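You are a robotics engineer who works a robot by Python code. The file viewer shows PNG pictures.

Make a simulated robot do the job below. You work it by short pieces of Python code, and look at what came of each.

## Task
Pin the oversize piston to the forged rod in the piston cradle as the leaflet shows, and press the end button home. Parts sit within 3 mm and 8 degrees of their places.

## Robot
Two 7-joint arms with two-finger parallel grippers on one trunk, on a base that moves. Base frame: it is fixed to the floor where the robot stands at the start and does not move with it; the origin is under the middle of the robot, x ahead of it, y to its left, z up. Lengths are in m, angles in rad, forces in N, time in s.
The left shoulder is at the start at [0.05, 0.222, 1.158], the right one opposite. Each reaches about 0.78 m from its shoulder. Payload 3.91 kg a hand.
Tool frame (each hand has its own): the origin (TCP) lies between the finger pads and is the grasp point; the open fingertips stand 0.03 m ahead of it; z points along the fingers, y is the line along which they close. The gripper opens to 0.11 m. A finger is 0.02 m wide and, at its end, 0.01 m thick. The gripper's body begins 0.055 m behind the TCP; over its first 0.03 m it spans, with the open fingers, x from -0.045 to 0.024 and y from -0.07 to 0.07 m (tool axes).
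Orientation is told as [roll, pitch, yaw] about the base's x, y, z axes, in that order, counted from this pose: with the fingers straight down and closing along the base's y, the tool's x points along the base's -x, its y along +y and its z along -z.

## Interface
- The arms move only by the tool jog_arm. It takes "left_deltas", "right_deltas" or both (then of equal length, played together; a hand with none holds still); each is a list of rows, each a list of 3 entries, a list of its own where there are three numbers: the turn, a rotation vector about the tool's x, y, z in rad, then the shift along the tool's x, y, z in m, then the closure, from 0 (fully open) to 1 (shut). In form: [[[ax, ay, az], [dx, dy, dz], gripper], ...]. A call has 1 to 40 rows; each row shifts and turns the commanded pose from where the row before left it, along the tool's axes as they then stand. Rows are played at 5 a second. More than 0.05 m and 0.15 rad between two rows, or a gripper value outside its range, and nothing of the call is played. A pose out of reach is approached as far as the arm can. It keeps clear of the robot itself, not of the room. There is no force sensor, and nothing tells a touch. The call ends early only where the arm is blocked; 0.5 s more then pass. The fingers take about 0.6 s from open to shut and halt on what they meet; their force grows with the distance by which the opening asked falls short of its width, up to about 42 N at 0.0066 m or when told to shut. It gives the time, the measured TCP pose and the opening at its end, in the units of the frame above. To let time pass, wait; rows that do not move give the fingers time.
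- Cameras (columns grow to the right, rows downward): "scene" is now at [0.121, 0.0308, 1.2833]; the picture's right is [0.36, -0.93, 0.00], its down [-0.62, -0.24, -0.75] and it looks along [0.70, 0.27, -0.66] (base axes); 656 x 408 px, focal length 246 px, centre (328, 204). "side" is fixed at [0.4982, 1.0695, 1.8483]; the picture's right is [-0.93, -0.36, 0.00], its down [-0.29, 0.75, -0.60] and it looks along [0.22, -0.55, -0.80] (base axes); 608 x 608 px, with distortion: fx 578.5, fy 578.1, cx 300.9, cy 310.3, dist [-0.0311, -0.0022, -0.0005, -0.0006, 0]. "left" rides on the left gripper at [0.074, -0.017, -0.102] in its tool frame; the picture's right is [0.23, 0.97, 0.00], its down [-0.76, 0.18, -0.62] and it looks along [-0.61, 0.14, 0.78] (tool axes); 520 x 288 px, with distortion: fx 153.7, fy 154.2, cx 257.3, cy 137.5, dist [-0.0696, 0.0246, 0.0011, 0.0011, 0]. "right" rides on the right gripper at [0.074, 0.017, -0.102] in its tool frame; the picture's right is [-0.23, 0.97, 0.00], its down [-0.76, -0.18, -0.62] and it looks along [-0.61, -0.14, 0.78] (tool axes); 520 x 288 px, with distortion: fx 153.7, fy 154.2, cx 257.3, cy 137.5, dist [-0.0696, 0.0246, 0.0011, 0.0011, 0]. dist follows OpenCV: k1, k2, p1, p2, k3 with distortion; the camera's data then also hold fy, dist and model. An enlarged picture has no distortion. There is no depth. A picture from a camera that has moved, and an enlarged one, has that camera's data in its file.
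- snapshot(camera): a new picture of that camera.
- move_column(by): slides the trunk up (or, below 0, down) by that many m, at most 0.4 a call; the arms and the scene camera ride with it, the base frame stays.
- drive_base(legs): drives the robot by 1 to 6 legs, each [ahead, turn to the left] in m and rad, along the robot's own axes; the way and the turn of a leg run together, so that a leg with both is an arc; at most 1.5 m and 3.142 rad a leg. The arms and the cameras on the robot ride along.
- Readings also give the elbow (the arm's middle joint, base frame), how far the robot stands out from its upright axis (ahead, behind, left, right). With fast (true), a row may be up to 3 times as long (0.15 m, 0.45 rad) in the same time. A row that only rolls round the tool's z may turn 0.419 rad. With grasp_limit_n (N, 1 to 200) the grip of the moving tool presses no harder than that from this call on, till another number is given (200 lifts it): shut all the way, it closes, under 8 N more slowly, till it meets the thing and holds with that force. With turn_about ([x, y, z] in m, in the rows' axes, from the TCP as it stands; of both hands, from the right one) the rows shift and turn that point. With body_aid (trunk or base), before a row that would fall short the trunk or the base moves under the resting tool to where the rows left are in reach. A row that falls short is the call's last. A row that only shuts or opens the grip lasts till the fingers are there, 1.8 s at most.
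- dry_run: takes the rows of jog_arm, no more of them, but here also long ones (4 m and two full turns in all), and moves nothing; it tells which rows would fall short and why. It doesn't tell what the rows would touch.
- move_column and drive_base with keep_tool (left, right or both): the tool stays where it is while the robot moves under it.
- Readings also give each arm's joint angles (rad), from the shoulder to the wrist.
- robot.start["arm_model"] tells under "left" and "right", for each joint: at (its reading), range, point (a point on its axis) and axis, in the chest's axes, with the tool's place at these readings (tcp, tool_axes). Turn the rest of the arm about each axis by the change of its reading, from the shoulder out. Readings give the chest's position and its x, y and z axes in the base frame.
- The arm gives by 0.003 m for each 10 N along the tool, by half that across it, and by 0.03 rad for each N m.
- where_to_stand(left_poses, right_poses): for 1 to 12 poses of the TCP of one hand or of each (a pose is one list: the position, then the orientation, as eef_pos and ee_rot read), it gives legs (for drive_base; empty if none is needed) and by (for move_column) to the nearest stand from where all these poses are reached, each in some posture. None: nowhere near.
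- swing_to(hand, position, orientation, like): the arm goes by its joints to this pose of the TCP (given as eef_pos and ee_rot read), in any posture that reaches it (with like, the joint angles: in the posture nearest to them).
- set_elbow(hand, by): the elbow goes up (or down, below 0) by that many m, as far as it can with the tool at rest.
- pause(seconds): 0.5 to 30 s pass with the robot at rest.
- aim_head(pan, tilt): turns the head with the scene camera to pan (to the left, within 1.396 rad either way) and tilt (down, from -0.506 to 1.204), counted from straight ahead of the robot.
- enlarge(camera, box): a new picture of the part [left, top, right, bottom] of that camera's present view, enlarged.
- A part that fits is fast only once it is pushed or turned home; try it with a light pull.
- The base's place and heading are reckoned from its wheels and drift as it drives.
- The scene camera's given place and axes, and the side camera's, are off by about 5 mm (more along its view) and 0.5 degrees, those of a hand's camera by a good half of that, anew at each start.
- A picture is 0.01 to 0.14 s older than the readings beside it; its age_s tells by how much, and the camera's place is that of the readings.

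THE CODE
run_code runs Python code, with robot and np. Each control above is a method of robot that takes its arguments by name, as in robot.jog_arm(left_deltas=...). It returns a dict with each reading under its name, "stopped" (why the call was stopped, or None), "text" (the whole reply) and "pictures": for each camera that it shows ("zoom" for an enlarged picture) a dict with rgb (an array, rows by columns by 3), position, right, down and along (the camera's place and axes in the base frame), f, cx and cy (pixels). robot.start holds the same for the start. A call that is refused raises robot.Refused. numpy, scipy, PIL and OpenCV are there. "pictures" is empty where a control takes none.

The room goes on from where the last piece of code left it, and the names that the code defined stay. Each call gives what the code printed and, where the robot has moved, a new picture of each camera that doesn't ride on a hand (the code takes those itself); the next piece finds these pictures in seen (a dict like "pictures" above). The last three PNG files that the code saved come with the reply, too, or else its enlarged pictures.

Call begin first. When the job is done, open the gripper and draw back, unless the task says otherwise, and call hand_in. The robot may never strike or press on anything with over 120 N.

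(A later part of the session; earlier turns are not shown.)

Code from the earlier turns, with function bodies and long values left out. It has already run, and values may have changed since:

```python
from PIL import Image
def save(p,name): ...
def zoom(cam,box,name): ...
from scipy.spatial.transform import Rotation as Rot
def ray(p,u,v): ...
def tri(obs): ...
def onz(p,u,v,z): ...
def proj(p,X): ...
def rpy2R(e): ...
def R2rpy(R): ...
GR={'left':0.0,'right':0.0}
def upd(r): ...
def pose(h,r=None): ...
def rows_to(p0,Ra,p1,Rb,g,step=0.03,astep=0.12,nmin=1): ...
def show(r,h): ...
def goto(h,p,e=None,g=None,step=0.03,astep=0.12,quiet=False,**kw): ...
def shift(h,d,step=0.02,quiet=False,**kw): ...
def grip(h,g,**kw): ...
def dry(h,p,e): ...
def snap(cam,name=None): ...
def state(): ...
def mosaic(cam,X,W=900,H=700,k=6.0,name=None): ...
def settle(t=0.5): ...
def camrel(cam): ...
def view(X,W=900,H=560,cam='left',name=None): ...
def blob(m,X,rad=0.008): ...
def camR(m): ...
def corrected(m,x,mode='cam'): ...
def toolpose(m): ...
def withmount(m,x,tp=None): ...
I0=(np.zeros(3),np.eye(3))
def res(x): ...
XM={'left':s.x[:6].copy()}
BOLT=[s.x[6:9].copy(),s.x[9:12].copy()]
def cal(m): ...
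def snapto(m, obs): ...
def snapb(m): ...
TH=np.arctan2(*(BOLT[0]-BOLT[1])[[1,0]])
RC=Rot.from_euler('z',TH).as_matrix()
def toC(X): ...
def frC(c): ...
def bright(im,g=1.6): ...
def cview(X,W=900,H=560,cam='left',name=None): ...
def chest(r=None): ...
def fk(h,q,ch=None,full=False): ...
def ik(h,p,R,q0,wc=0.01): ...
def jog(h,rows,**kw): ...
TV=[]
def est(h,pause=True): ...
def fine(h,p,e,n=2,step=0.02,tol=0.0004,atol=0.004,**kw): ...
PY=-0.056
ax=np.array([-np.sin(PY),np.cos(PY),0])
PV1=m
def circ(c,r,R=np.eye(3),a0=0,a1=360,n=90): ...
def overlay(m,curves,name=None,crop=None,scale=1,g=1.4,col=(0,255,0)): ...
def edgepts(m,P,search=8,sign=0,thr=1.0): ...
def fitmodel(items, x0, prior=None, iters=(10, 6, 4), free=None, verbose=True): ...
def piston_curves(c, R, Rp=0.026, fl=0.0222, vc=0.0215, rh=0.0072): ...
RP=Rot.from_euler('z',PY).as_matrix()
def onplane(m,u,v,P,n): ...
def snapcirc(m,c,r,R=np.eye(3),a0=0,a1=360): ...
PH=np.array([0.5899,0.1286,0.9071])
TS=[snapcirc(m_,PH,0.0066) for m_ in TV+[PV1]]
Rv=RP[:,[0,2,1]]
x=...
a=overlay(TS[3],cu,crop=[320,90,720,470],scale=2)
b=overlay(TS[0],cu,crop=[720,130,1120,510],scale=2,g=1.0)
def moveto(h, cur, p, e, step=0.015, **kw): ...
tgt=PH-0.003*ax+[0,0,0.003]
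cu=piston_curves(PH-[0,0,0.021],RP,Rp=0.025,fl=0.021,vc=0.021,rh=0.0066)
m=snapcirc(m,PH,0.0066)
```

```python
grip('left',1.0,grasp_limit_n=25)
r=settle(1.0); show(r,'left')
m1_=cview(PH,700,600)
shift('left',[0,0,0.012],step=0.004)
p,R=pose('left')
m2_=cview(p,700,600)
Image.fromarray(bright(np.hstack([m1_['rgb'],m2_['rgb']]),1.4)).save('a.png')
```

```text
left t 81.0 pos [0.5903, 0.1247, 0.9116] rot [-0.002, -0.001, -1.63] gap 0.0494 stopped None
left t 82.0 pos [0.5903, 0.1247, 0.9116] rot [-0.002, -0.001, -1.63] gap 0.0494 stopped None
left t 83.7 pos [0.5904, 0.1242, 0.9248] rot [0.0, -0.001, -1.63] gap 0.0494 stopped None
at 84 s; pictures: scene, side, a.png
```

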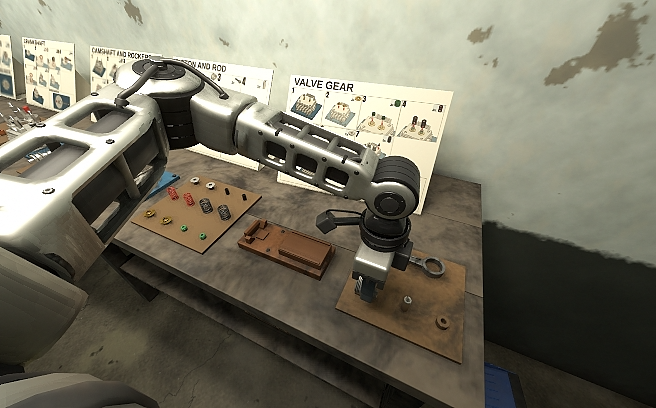

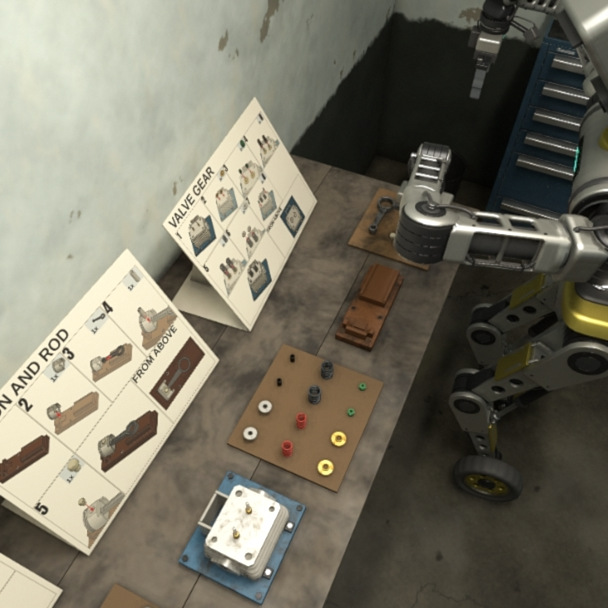

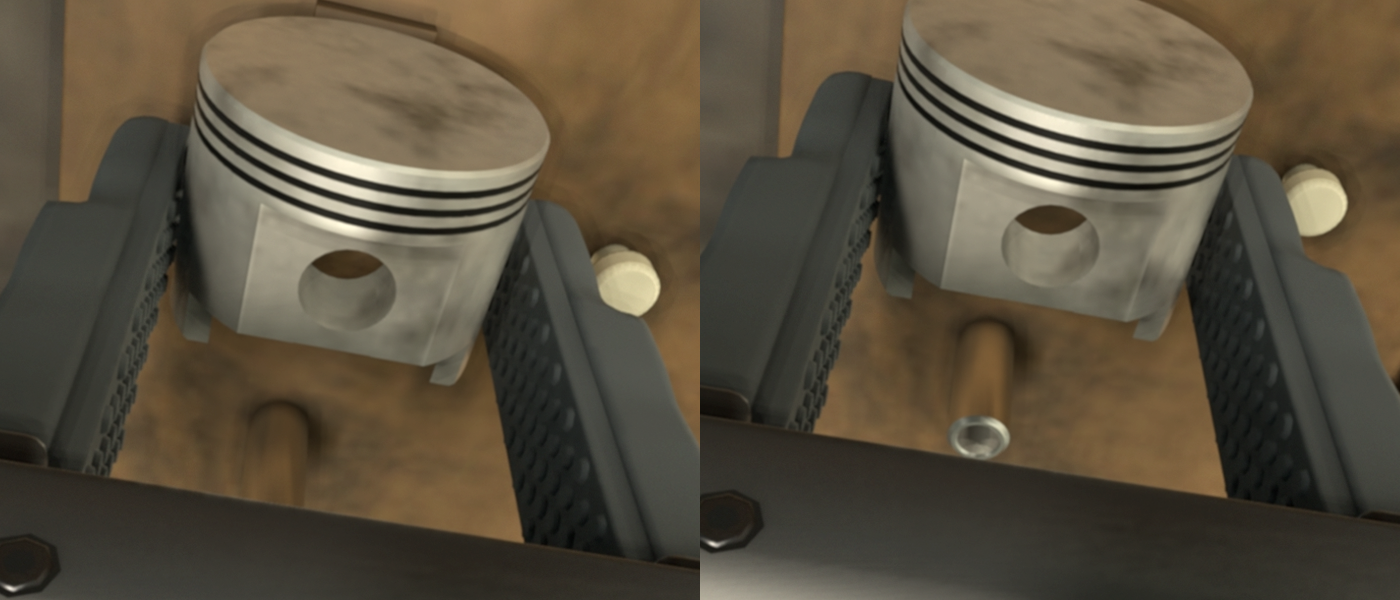

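```python
shift('left',[0,0,0.06],step=0.015)
YC=-np.pi/2+TH
goto('left',frC([0,32,105]),[0,0,YC],step=0.025)
p,R=pose('left')
m=cview(p+[0,0.01,-0.03],1000,800,name='a.png'); HV=m
def intool(m): 
    o=withmount(m,XM[m['cam']],I0); o.pop('_g',None); return o
mt=intool(m)
# piston axes in tool frame: u = -? work out from the grasp
Rtp=rpy2R([0,0,-np.pi/2+PY]).T@RP
print(Rtp)
def pmodel(x,Rb,fl=0.021):
    R=Rot.from_rotvec(x[3:6]).as_matrix()@Rb; return x[:3],R
def seg(c,R,a,b,n=20): return c+np.linspace(a,b,n)@R.T
def p_items(m,Rb,crown=(-10,300)):
    return [(m,lambda x:circ(x[:3],0.0066,pmodel(x,Rb)[1])),
      (m,lambda x:circ(x[:3]+pmodel(x,Rb)[1]@[0,0.0209,-0.0209],0.0242,pmodel(x,Rb)[1][:,[0,2,1]],*crown)),
      (m,lambda x:seg(*pmodel(x,Rb),[-0.012,-0.010,0],[0.012,-0.010,0]))]
xp=fitmodel(p_items(mt,Rtp),[0.0037,0,0.0027,0,0,0],prior=[0.001]*3+[0.01]*3,iters=(8,5,3))
c,Rr=pmodel(xp,Rtp)
overlay(mt,piston_curves(c-Rr[:,2]*0.021,Rr,0.0242,0.021,0.0209,0.0066),'b.png')
```

```text
left t 85.3 pos [0.5898, 0.1234, 0.9856] rot [-0.002, -0.001, -1.63] gap 0.0494 stopped None
left t 88.0 pos [0.6341, 0.386, 0.9757] rot [0.0, 0.006, -1.624] gap 0.0494 stopped None
[[ 0.  1.  0.]
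 [ 1. -0.  0.]
 [ 0.  0. -1.]]
fit [ 4.04 -0.4   2.15 -6.62 -2.69 -9.08] med px 0.23 n 200
at 88 s; pictures: scene, side, a.png, b.png
```

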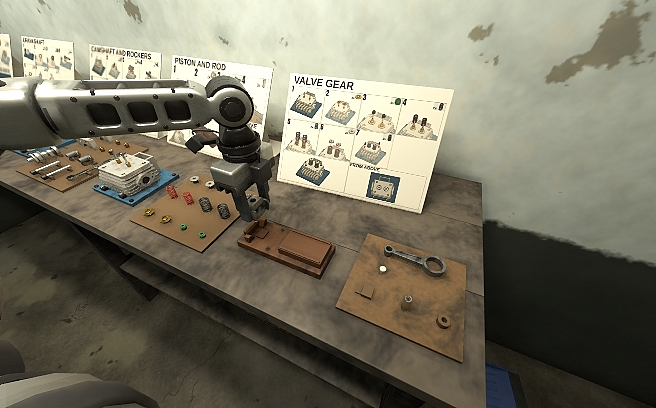

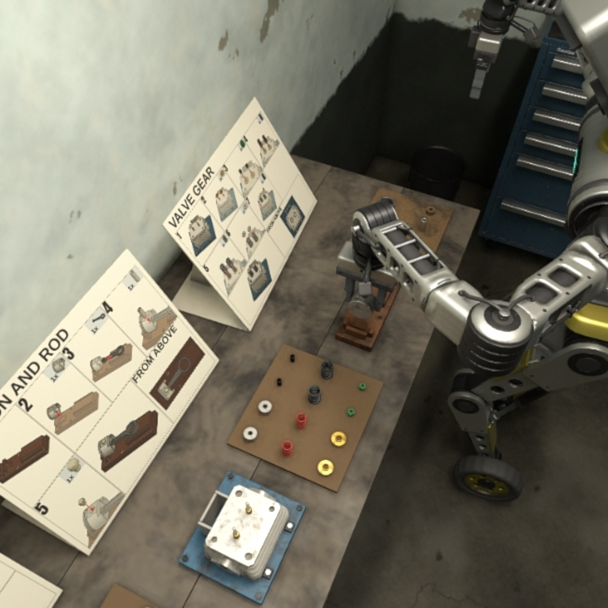

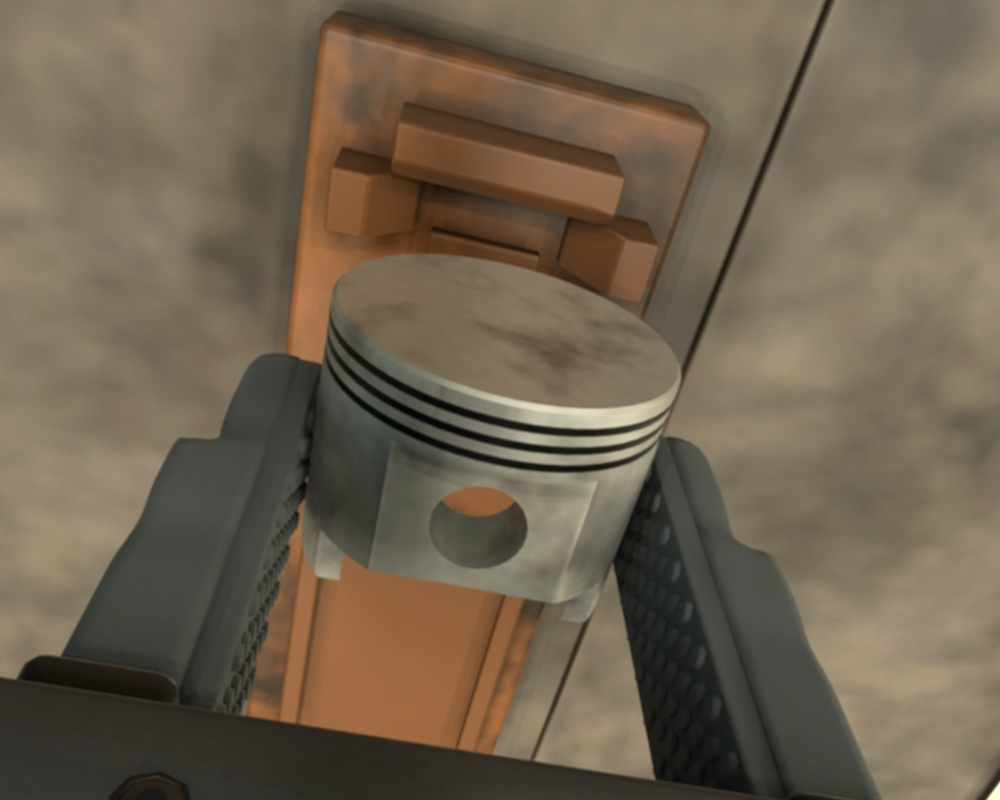

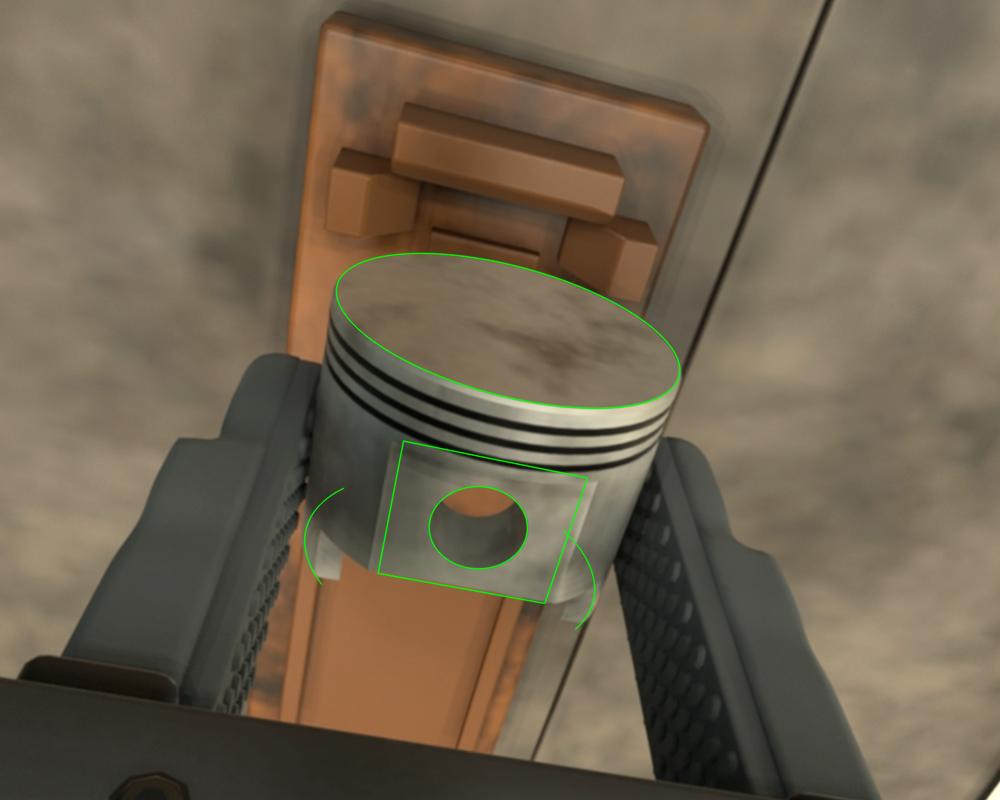

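```python
def Cseg(a,b,n=14,t=np.zeros(3)): return frC(np.linspace(a,b,n))+t
def Cpoly(pts): return frC(np.array(pts,float))
def cradle_curves():
    cu=[Cpoly([[-21.9,60.2,17.7],[21.9,60.2,17.7],[21.9,66.5,17.7],[-21.9,66.5,17.7],[-21.9,60.2,17.7]]),Cpoly([[-21.9,57.2,12.6],[21.9,57.2,12.6]]),
        Cpoly([[-11.8,25.3,2.8],[11.8,25.3,2.8],[11.8,44.6,2.8],[-11.8,44.6,2.8],[-11.8,25.3,2.8]])]
    for s in(-1,1):
        cu.append(Cpoly([[s*25.9,44.4,15.8],[s*25.9,55.6,15.8],[s*32.5,55.6,15.8],[s*32.5,44.4,15.8],[s*25.9,44.4,15.8]]))
        cu.append(Cpoly([[s*23.7,-29.4,19.1],[s*23.7,-110,19.1]]))
        cu.append(circ(BOLT[(s+1)//2],0.004))
    cu.append(Cpoly([[-28.5,-27.5,16],[28.5,-27.5,16]]))
    return cu
PinT=c.copy()   # hole top centre in tool frame
def tool_for(holeC,Rt): return frC(holeC)-Rt@PinT
Rt=rpy2R([0,0,YC])
cur=moveto('left',HV['tool'],tool_for([0,34.5,44.8+22],Rt),Rt,step=0.01)
m=cview(frC([0,50,25]),1000,700); HV2=m
print(toC(m['tool'][0]+m['tool'][1]@PinT),R2rpy(m['tool'][1]))
a=overlay(m,cradle_curves(),crop=[200,0,850,400],scale=1.8,g=1.6)
b=overlay(HV,cradle_curves(),crop=[200,0,850,400],scale=1.8,g=1.6)
Image.fromarray(np.vstack([a,b])).save('a.png')
```

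```text
left t 89.6 pos [0.6334, 0.3841, 0.9384] rot [0.005, -0.001, -1.62] gap 0.0494 stopped None
[-0.4995 36.3088 65.7936] [ 0.0055 -0.0035 -1.622 ]
at 90 s; pictures: scene, side, a.png
```

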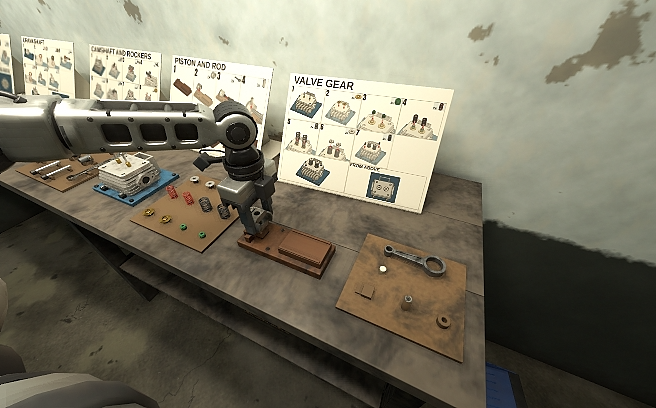

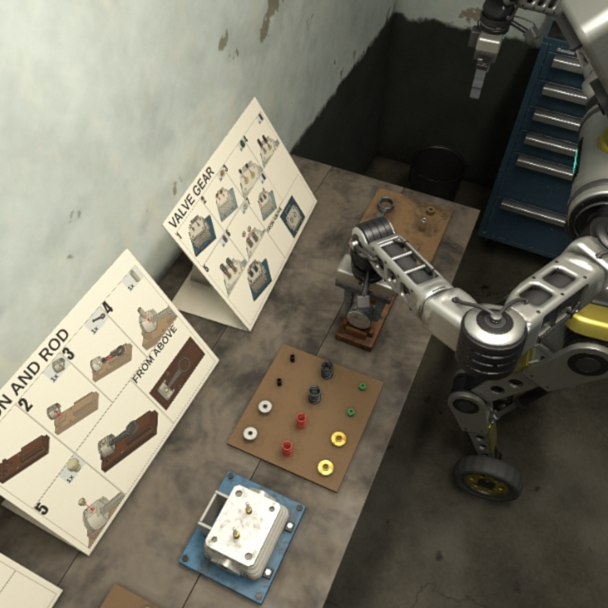

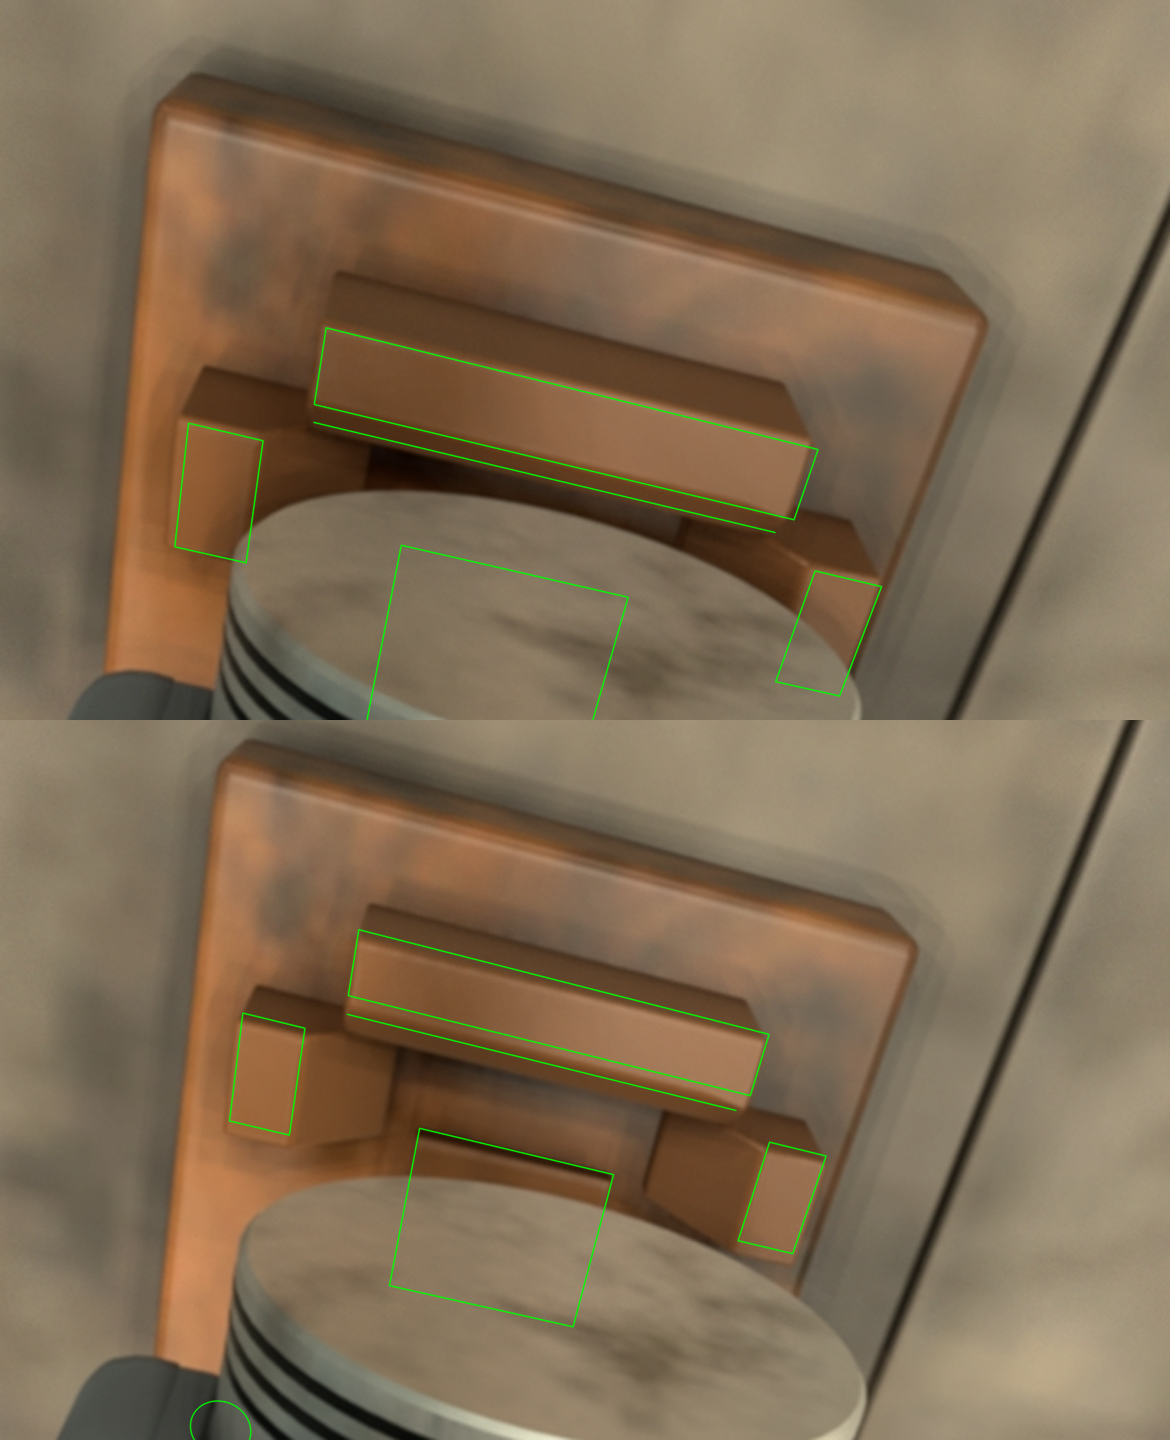

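```python
def snapsegs(m,segs,prior=0.0007,iters=(8,5,3)):
    x=fitmodel([(m,(lambda x,a=a,b=b:Cseg(a,b,14,x))) for a,b in segs],[0,0,0],prior=[prior/6]*3,iters=iters,verbose=False)
    o=dict(m); o['position']=m['position']-x
    if 'tool' in m: o['tool']=(m['tool'][0]-x,m['tool'][1])
    print('snap',np.round(-x*1000,2)); return o
STOP=[([-20,66.5,17.7],[20,66.5,17.7]),([-20,60.2,17.7],[20,60.2,17.7]),([-21.9,61,17.7],[-21.9,66,17.7]),([21.9,61,17.7],[21.9,66,17.7]),
      ([-27,55.6,15.8],[-32,55.6,15.8]),([27,55.6,15.8],[32,55.6,15.8])]
def report(m): 
    print('hole in cradle frame',np.round(toC(m['tool'][0]+m['tool'][1]@PinT),2),'rpy',R2rpy(m['tool'][1])-[0,0,YC])
ms=snapsegs(HV2,STOP); report(ms)
cur=moveto('left',ms['tool'],tool_for([0,34.6,44.8+6],Rt),Rt,step=0.004)
m=cview(frC([0,50,25]),1000,700); ms=snapsegs(m,STOP); report(m); report(ms)
overlay(ms,cradle_curves(),'a.png',crop=[150,50,850,550],scale=1.6,g=1.6)
s=mosaic('scene',frC([0,35,20]),600,400,name='b.png')
s=mosaic('side',frC([0,35,20]),500,500,name='c.png')
```

```text
snap [ 0.36 -0.04  1.43]
hole in cradle frame [-0.13 36.29 67.23] rpy [ 0.0055 -0.0035 -0.0002]
left t 91.5 pos [0.6352, 0.382, 0.9229] rot [-0.005, 0.002, -1.623] gap 0.0494 stopped None
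snap [-0.41  0.56  1.36]
hole in cradle frame [ 0.08 34.19 49.65] rpy [-0.0061  0.     -0.0012]
hole in cradle frame [-0.36 34.72 51.01] rpy [-0.0061  0.     -0.0012]
at 92 s; pictures: scene, side, a.png, b.png, c.png
```

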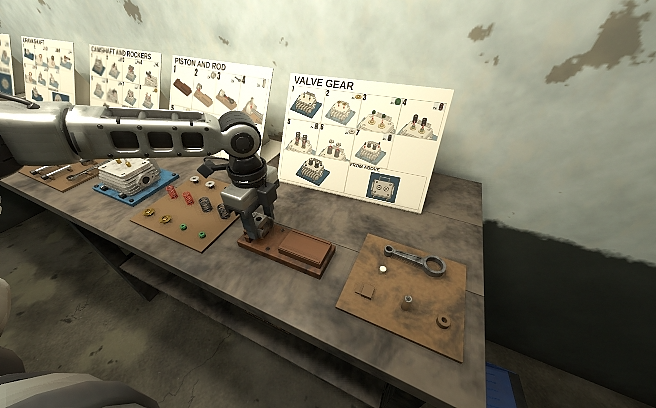

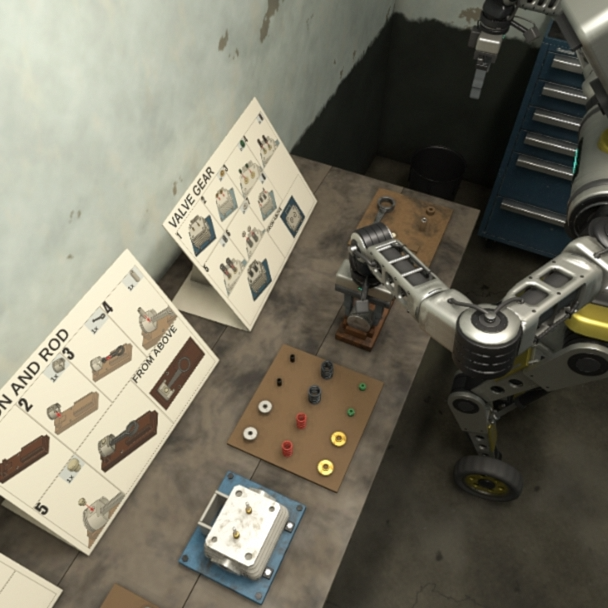

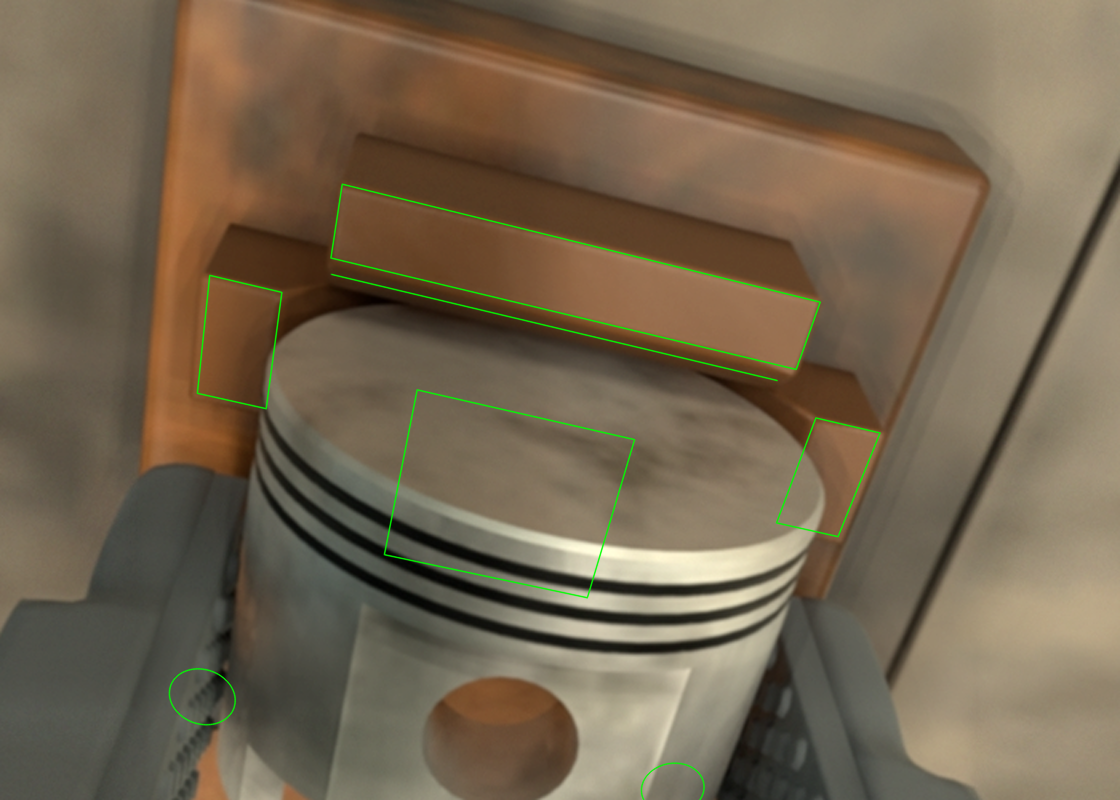

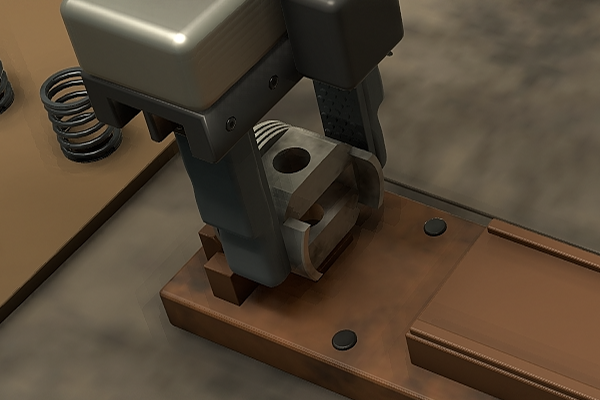

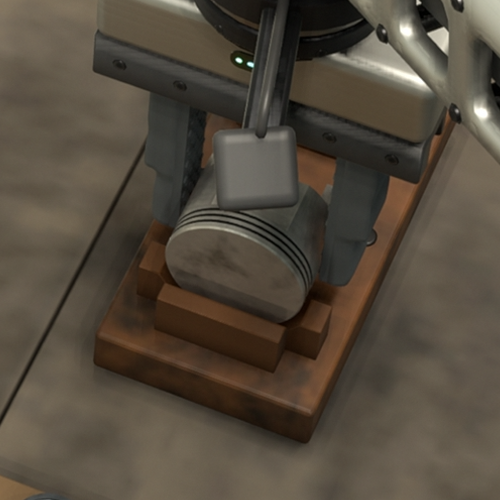

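```python
def shiftC(h,d,step=0.002,**kw): return shift(h,RC@np.array(d,float)/1000,step=step,**kw)
for d in ([0.3,0,-4],[0,0,-1.5],[0,0,-1.2]):
    shiftC('left',d)
    m=cview(frC([0,50,25]),1000,700); ms=snapsegs(m,STOP); report(m); report(ms)
    xp2=fitmodel(p_items(intool(m),Rtp,(0,180)),xp,prior=[0.001]*3+[0.01]*3,iters=(5,3))
overlay(ms,cradle_curves(),'a.png',crop=[150,50,850,550],scale=1.6,g=1.6)
s=mosaic('scene',frC([0,35,20]),600,400,name='b.png')
s=mosaic('side',frC([0,35,20]),500,500,name='c.png')
```

```text
left t 92.9 pos [0.6333, 0.3818, 0.9192] rot [-0.006, 0.002, -1.623] gap 0.0494 stopped None
snap [0.77 0.7  1.25]
hole in cradle frame [-0.64 33.93 45.86] rpy [-0.0061  0.0017 -0.0009]
hole in cradle frame [ 0.1  34.66 47.11] rpy [-0.0061  0.0017 -0.0009]
fit [ 4.26 -0.44  1.82  5.56  1.82 -4.63] med px 0.24 n 200
left t 93.8 pos [0.6334, 0.3818, 0.9192] rot [-0.005, 0.0, -1.621] gap 0.0494 stopped None
snap [0.82 0.67 1.19]
hole in cradle frame [-0.65 33.95 45.83] rpy [-0.0047  0.0006  0.0001]
hole in cradle frame [ 0.13 34.66 47.02] rpy [-0.0047  0.0006  0.0001]
fit [ 4.27 -0.45  1.81  3.86  1.48 -5.08] med px 0.24 n 200
left t 94.6 pos [0.6334, 0.3818, 0.9192] rot [-0.003, 0.0, -1.621] gap 0.0494 stopped None
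snap [ 0.34 -0.14  0.86]
hole in cradle frame [-0.29 34.89 46.4 ] rpy [-0.0031 -0.0002 -0.0001]
hole in cradle frame [ 0.05 34.76 47.25] rpy [-0.0031 -0.0002 -0.0001]
fit [ 4.29 -0.45  1.78  3.99  2.75 -5.73] med px 0.24 n 200
at 95 s; pictures: scene, side, a.png, b.png, c.png
```

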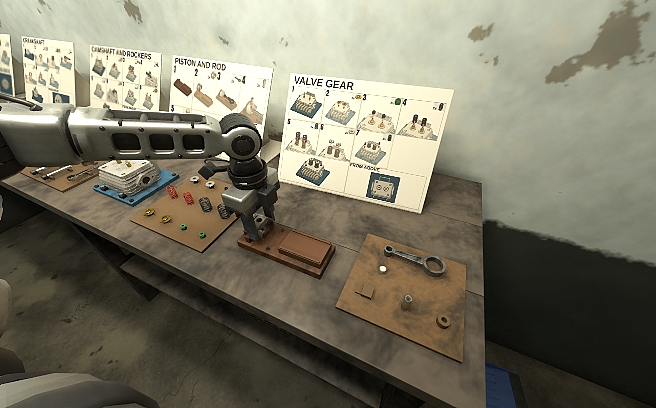

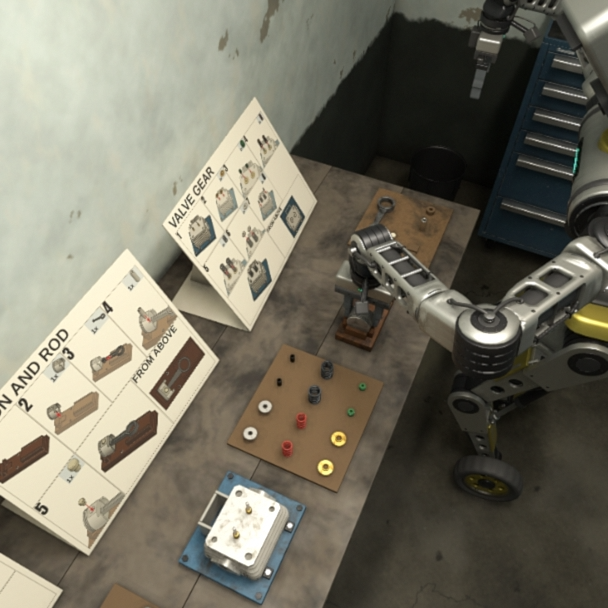

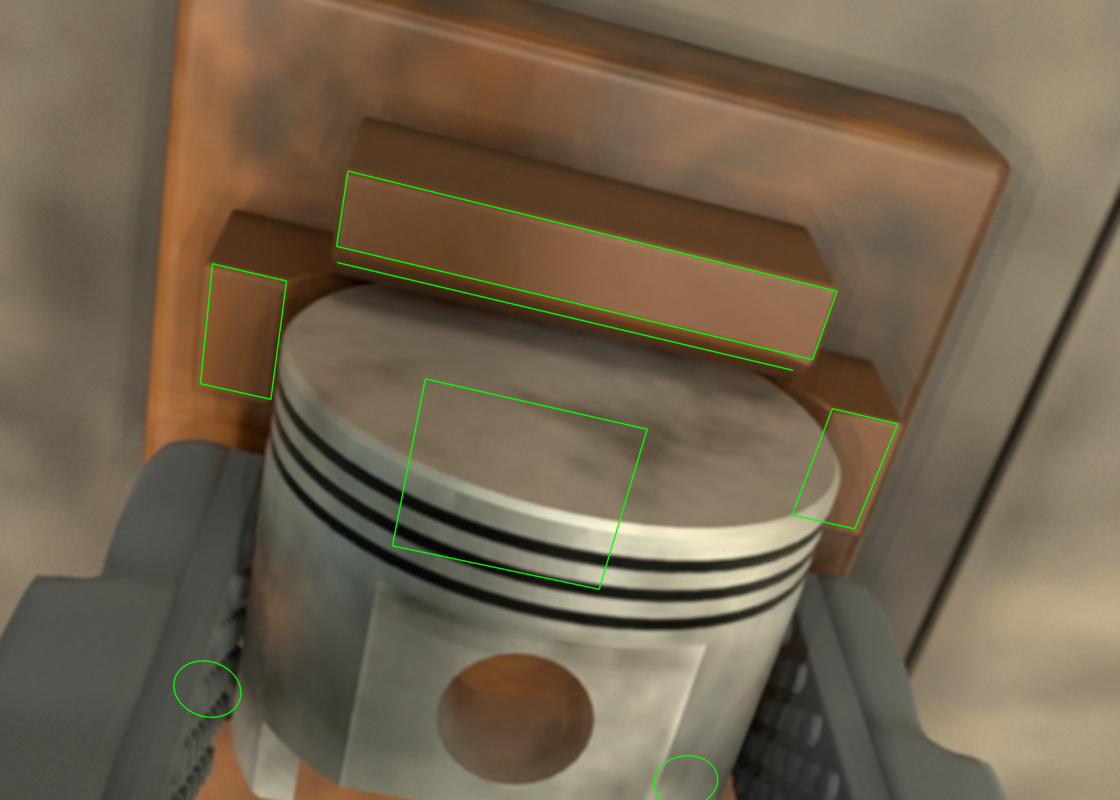

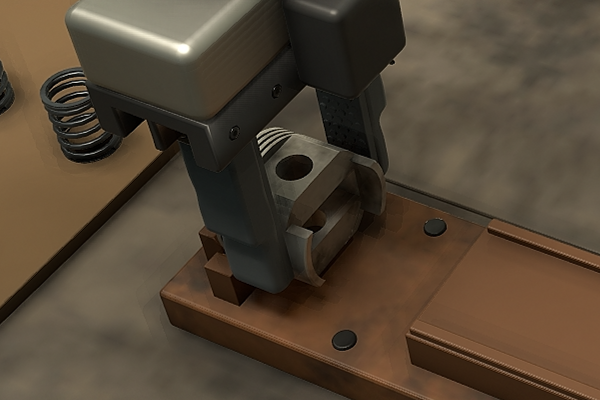

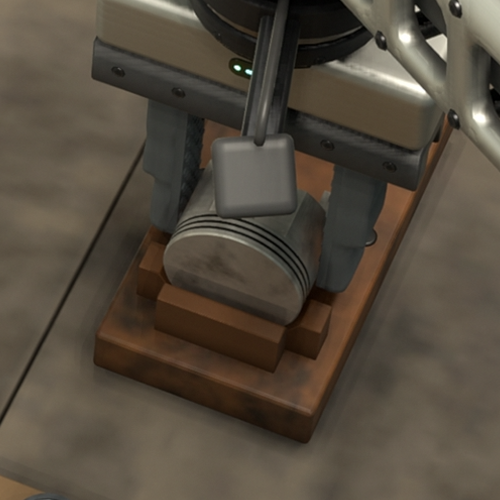

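```python
shiftC('left',[0,0,1.5])
m=cview(frC([0,50,25]),1000,700); ms=snapsegs(m,STOP); report(m); report(ms); mA=m
```

```text
left t 95.4 pos [0.6334, 0.3818, 0.9192] rot [-0.003, 0.0, -1.621] gap 0.0494 stopped None
snap [ 0.34 -0.14  0.86]
hole in cradle frame [-0.29 34.89 46.4 ] rpy [-0.003  -0.0002 -0.0001]
hole in cradle frame [ 0.05 34.76 47.26] rpy [-0.003  -0.0002 -0.0001]
at 96 s; pictures: scene, side, 461_zoom.png, 462_zoom.png, 463_zoom.png
```

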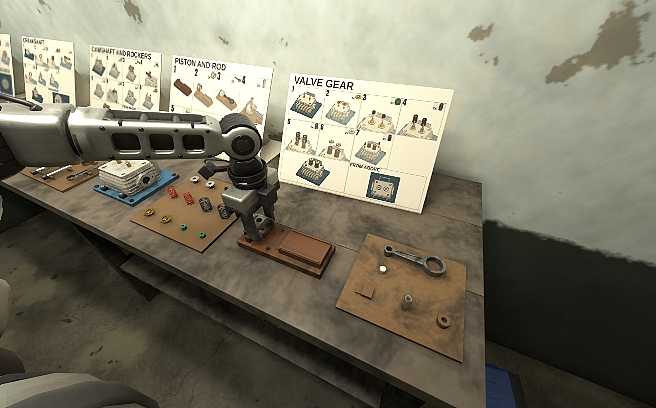

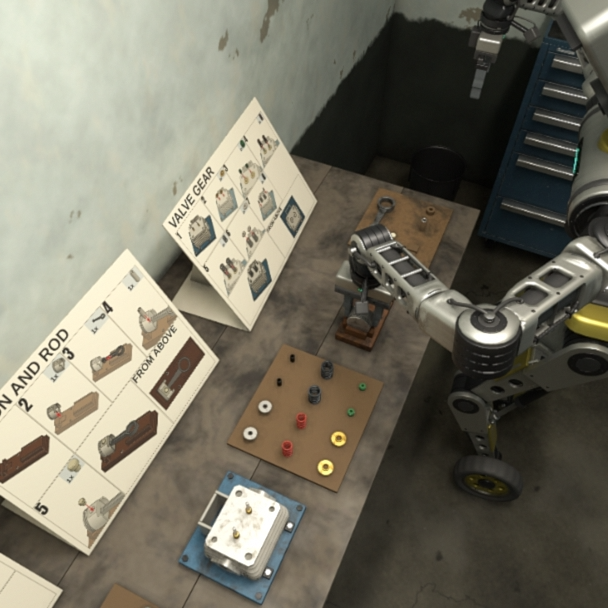

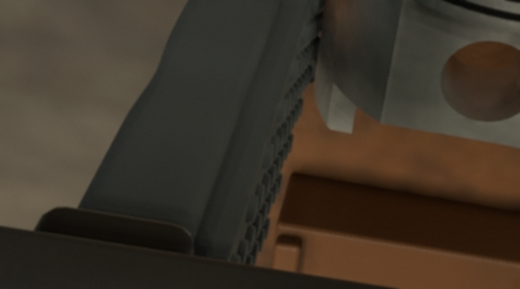

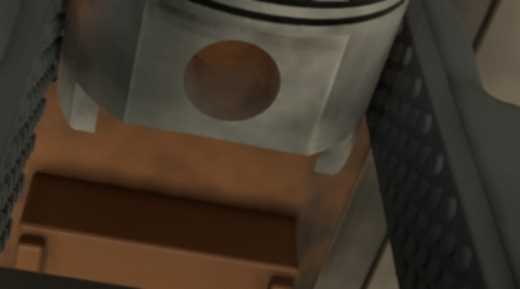

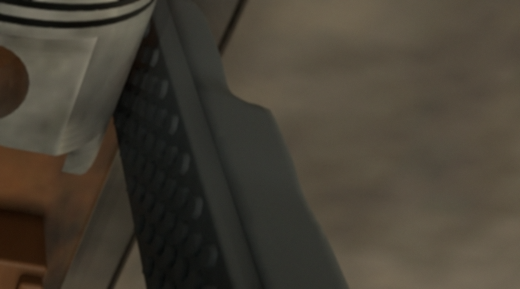

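```python
shiftC('left',[0,0,0.8])
grip('left',0.38)
m=cview(frC([0,40,25]),1000,700); mB=m
shift('left',[0,0,0.05],step=0.01)
grip('left',0.0)
PVS=[]
goto('left',frC([0,-20,85]),[0,0,YC]); m=snapb(cview(frC([0,25,25]),900,800)); PVS.append(m)
goto('left',frC([10,25,90]),[0,0,0]); m=snapb(cview(frC([0,25,25]),900,800)); PVS.append(m)
goto('left',frC([0,10,90]),[0,0,np.pi/2+TH]); m=snapb(cview(frC([0,25,25]),900,800)); PVS.append(m)
for m in PVS: print(m.get('snap'))
xh=fitmodel([(m_,lambda x:circ(x[:3],x[3])) for m_ in PVS],[*frC([0,35,45.5]),0.0066]); print(toC(xh[:3]))
cu=piston_curves(xh[:3]-[0,0,0.021],RC,0.025,0.021,0.021,xh[3])+cradle_curves()
for m,n in zip(PVS,'abc'): overlay(m,cu,n+'.png')
```

```text
left t 96.2 pos [0.6334, 0.3818, 0.9192] rot [-0.003, 0.0, -1.621] gap 0.0494 stopped None
left t 96.8 pos [0.634, 0.3818, 0.9185] rot [-0.005, -0.002, -1.621] gap 0.0686 stopped None
left t 98.9 pos [0.6342, 0.3815, 0.9696] rot [-0.005, -0.002, -1.621] gap 0.0686 stopped None
left t 99.4 pos [0.6344, 0.3816, 0.9697] rot [-0.005, -0.002, -1.621] gap 0.11 stopped None
left t 100.4 pos [0.6302, 0.332, 0.9573] rot [0.004, 0.004, -1.624] gap 0.11 stopped None
left t 104.0 pos [0.6439, 0.3767, 0.9591] rot [0.003, 0.0, 0.002] gap 0.11 stopped None
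left t 107.4 pos [0.6328, 0.3628, 0.9601] rot [-0.003, 0.001, 1.523] gap 0.11 stopped None
[ 0.001   0.0007 -0.0005]
[0.0005 0.0003 0.0001]
[ 0.0005 -0.0002  0.0004]
fit [634.17 385.87 916.37   6.63] med px 0.25 n 270
[ 0.3476 34.1434 45.3875]
at 108 s; pictures: scene, side, a.png, b.png, c.png
```

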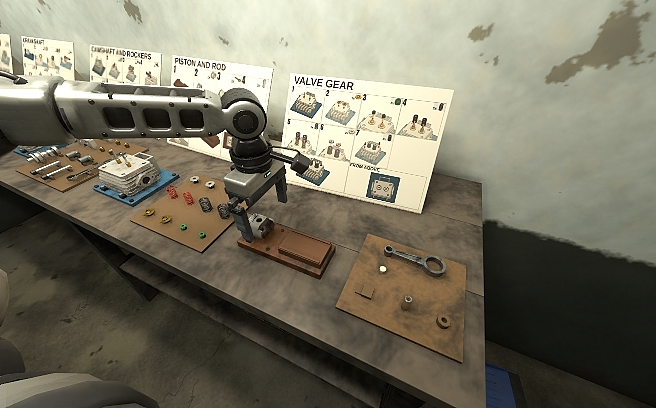

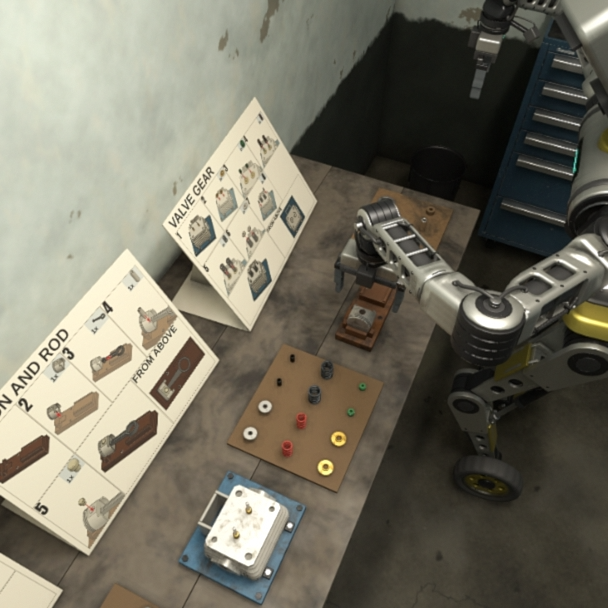

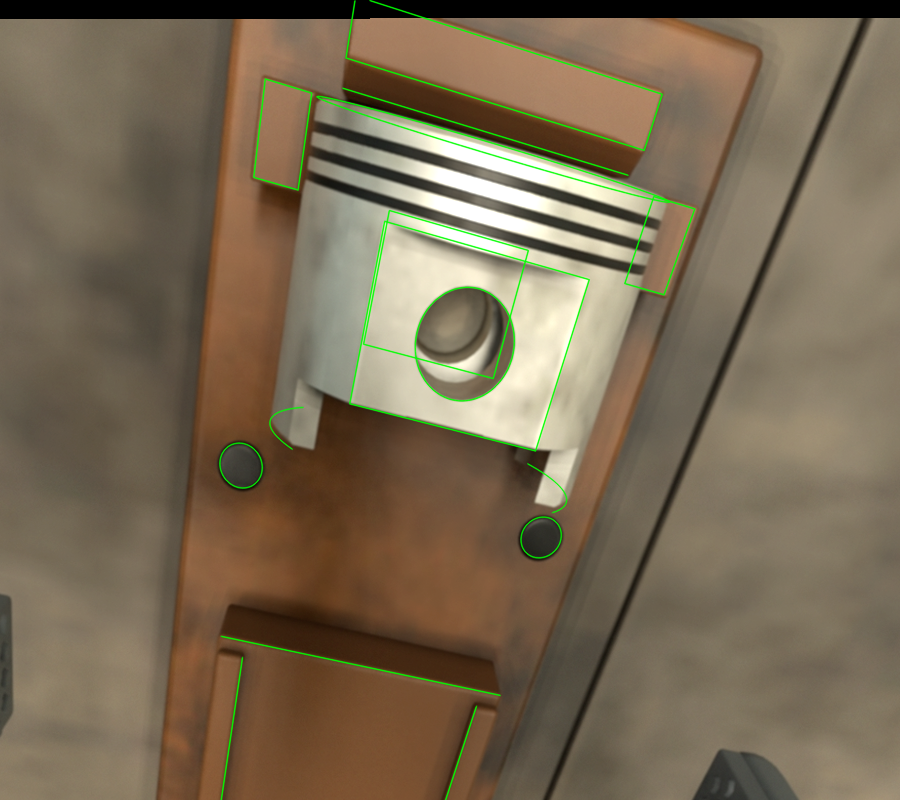

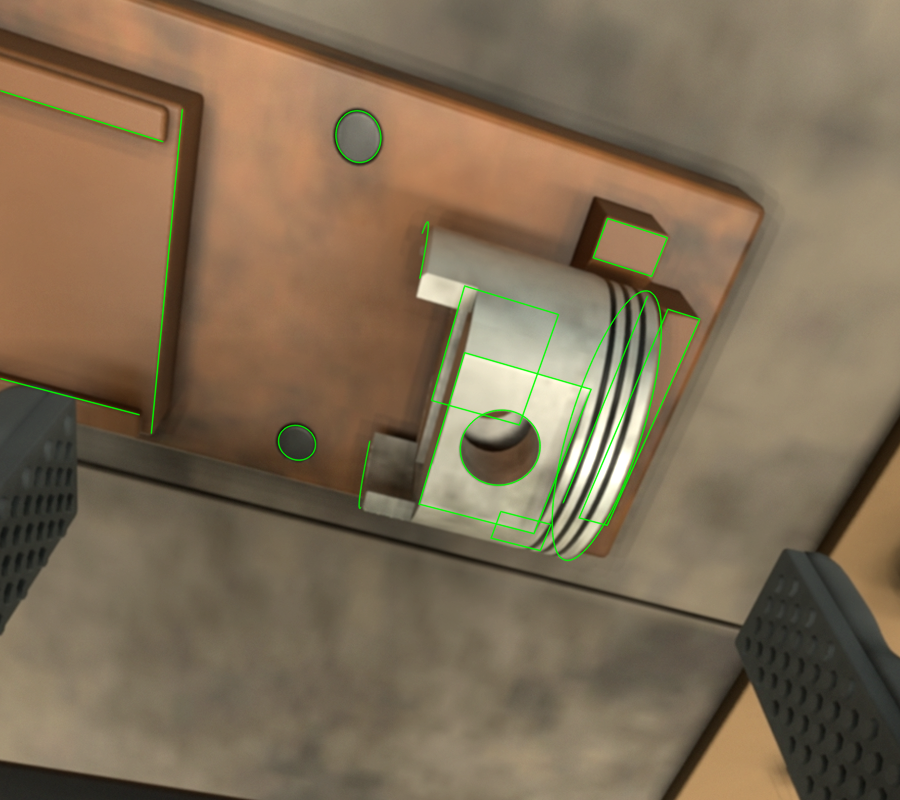

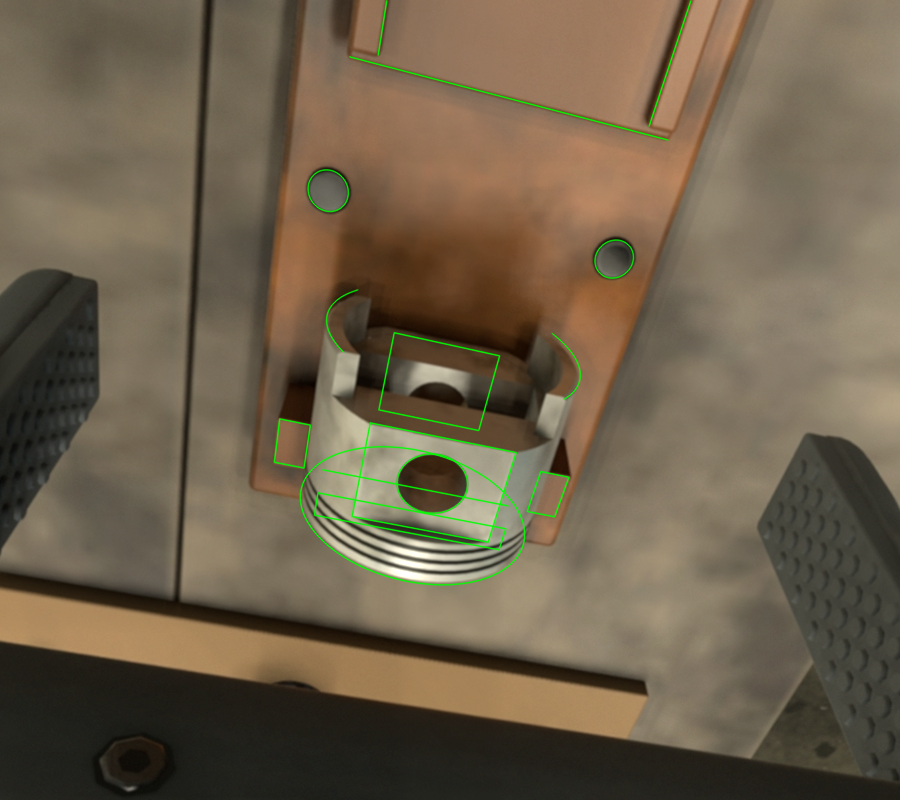

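```python
HOLE=xh[:3].copy()
goto('left',frC([0,-20,110]),[0,0,0])
RV=[]
goto('left',[0.675,0.07,0.95],[0,0,0]); RV.append(cview([0.675,0.065,0.87],1200,700,name='a.png'))
goto('left',[0.69,0.035,0.95],[0,0,-np.pi/2]); RV.append(cview([0.68,0.075,0.87],900,1000,name='b.png'))
goto('left',[0.66,0.07,0.945],[0,-0.45,0]); RV.append(cview([0.675,0.065,0.87],1200,700,name='c.png'))
```

```text
left t 111.0 pos [0.6301, 0.3307, 0.9819] rot [0.002, 0.005, 0.002] gap 0.11 stopped None
left t 113.4 pos [0.6767, 0.0692, 0.9515] rot [0.002, 0.005, 0.002] gap 0.11 stopped None
left t 117.2 pos [0.6893, 0.0366, 0.9488] rot [0.005, 0.0, -1.576] gap 0.11 stopped None
left t 120.8 pos [0.6602, 0.0684, 0.9453] rot [0.007, -0.451, -0.002] gap 0.11 stopped None
at 121 s; pictures: scene, side, a.png, b.png, c.png
```

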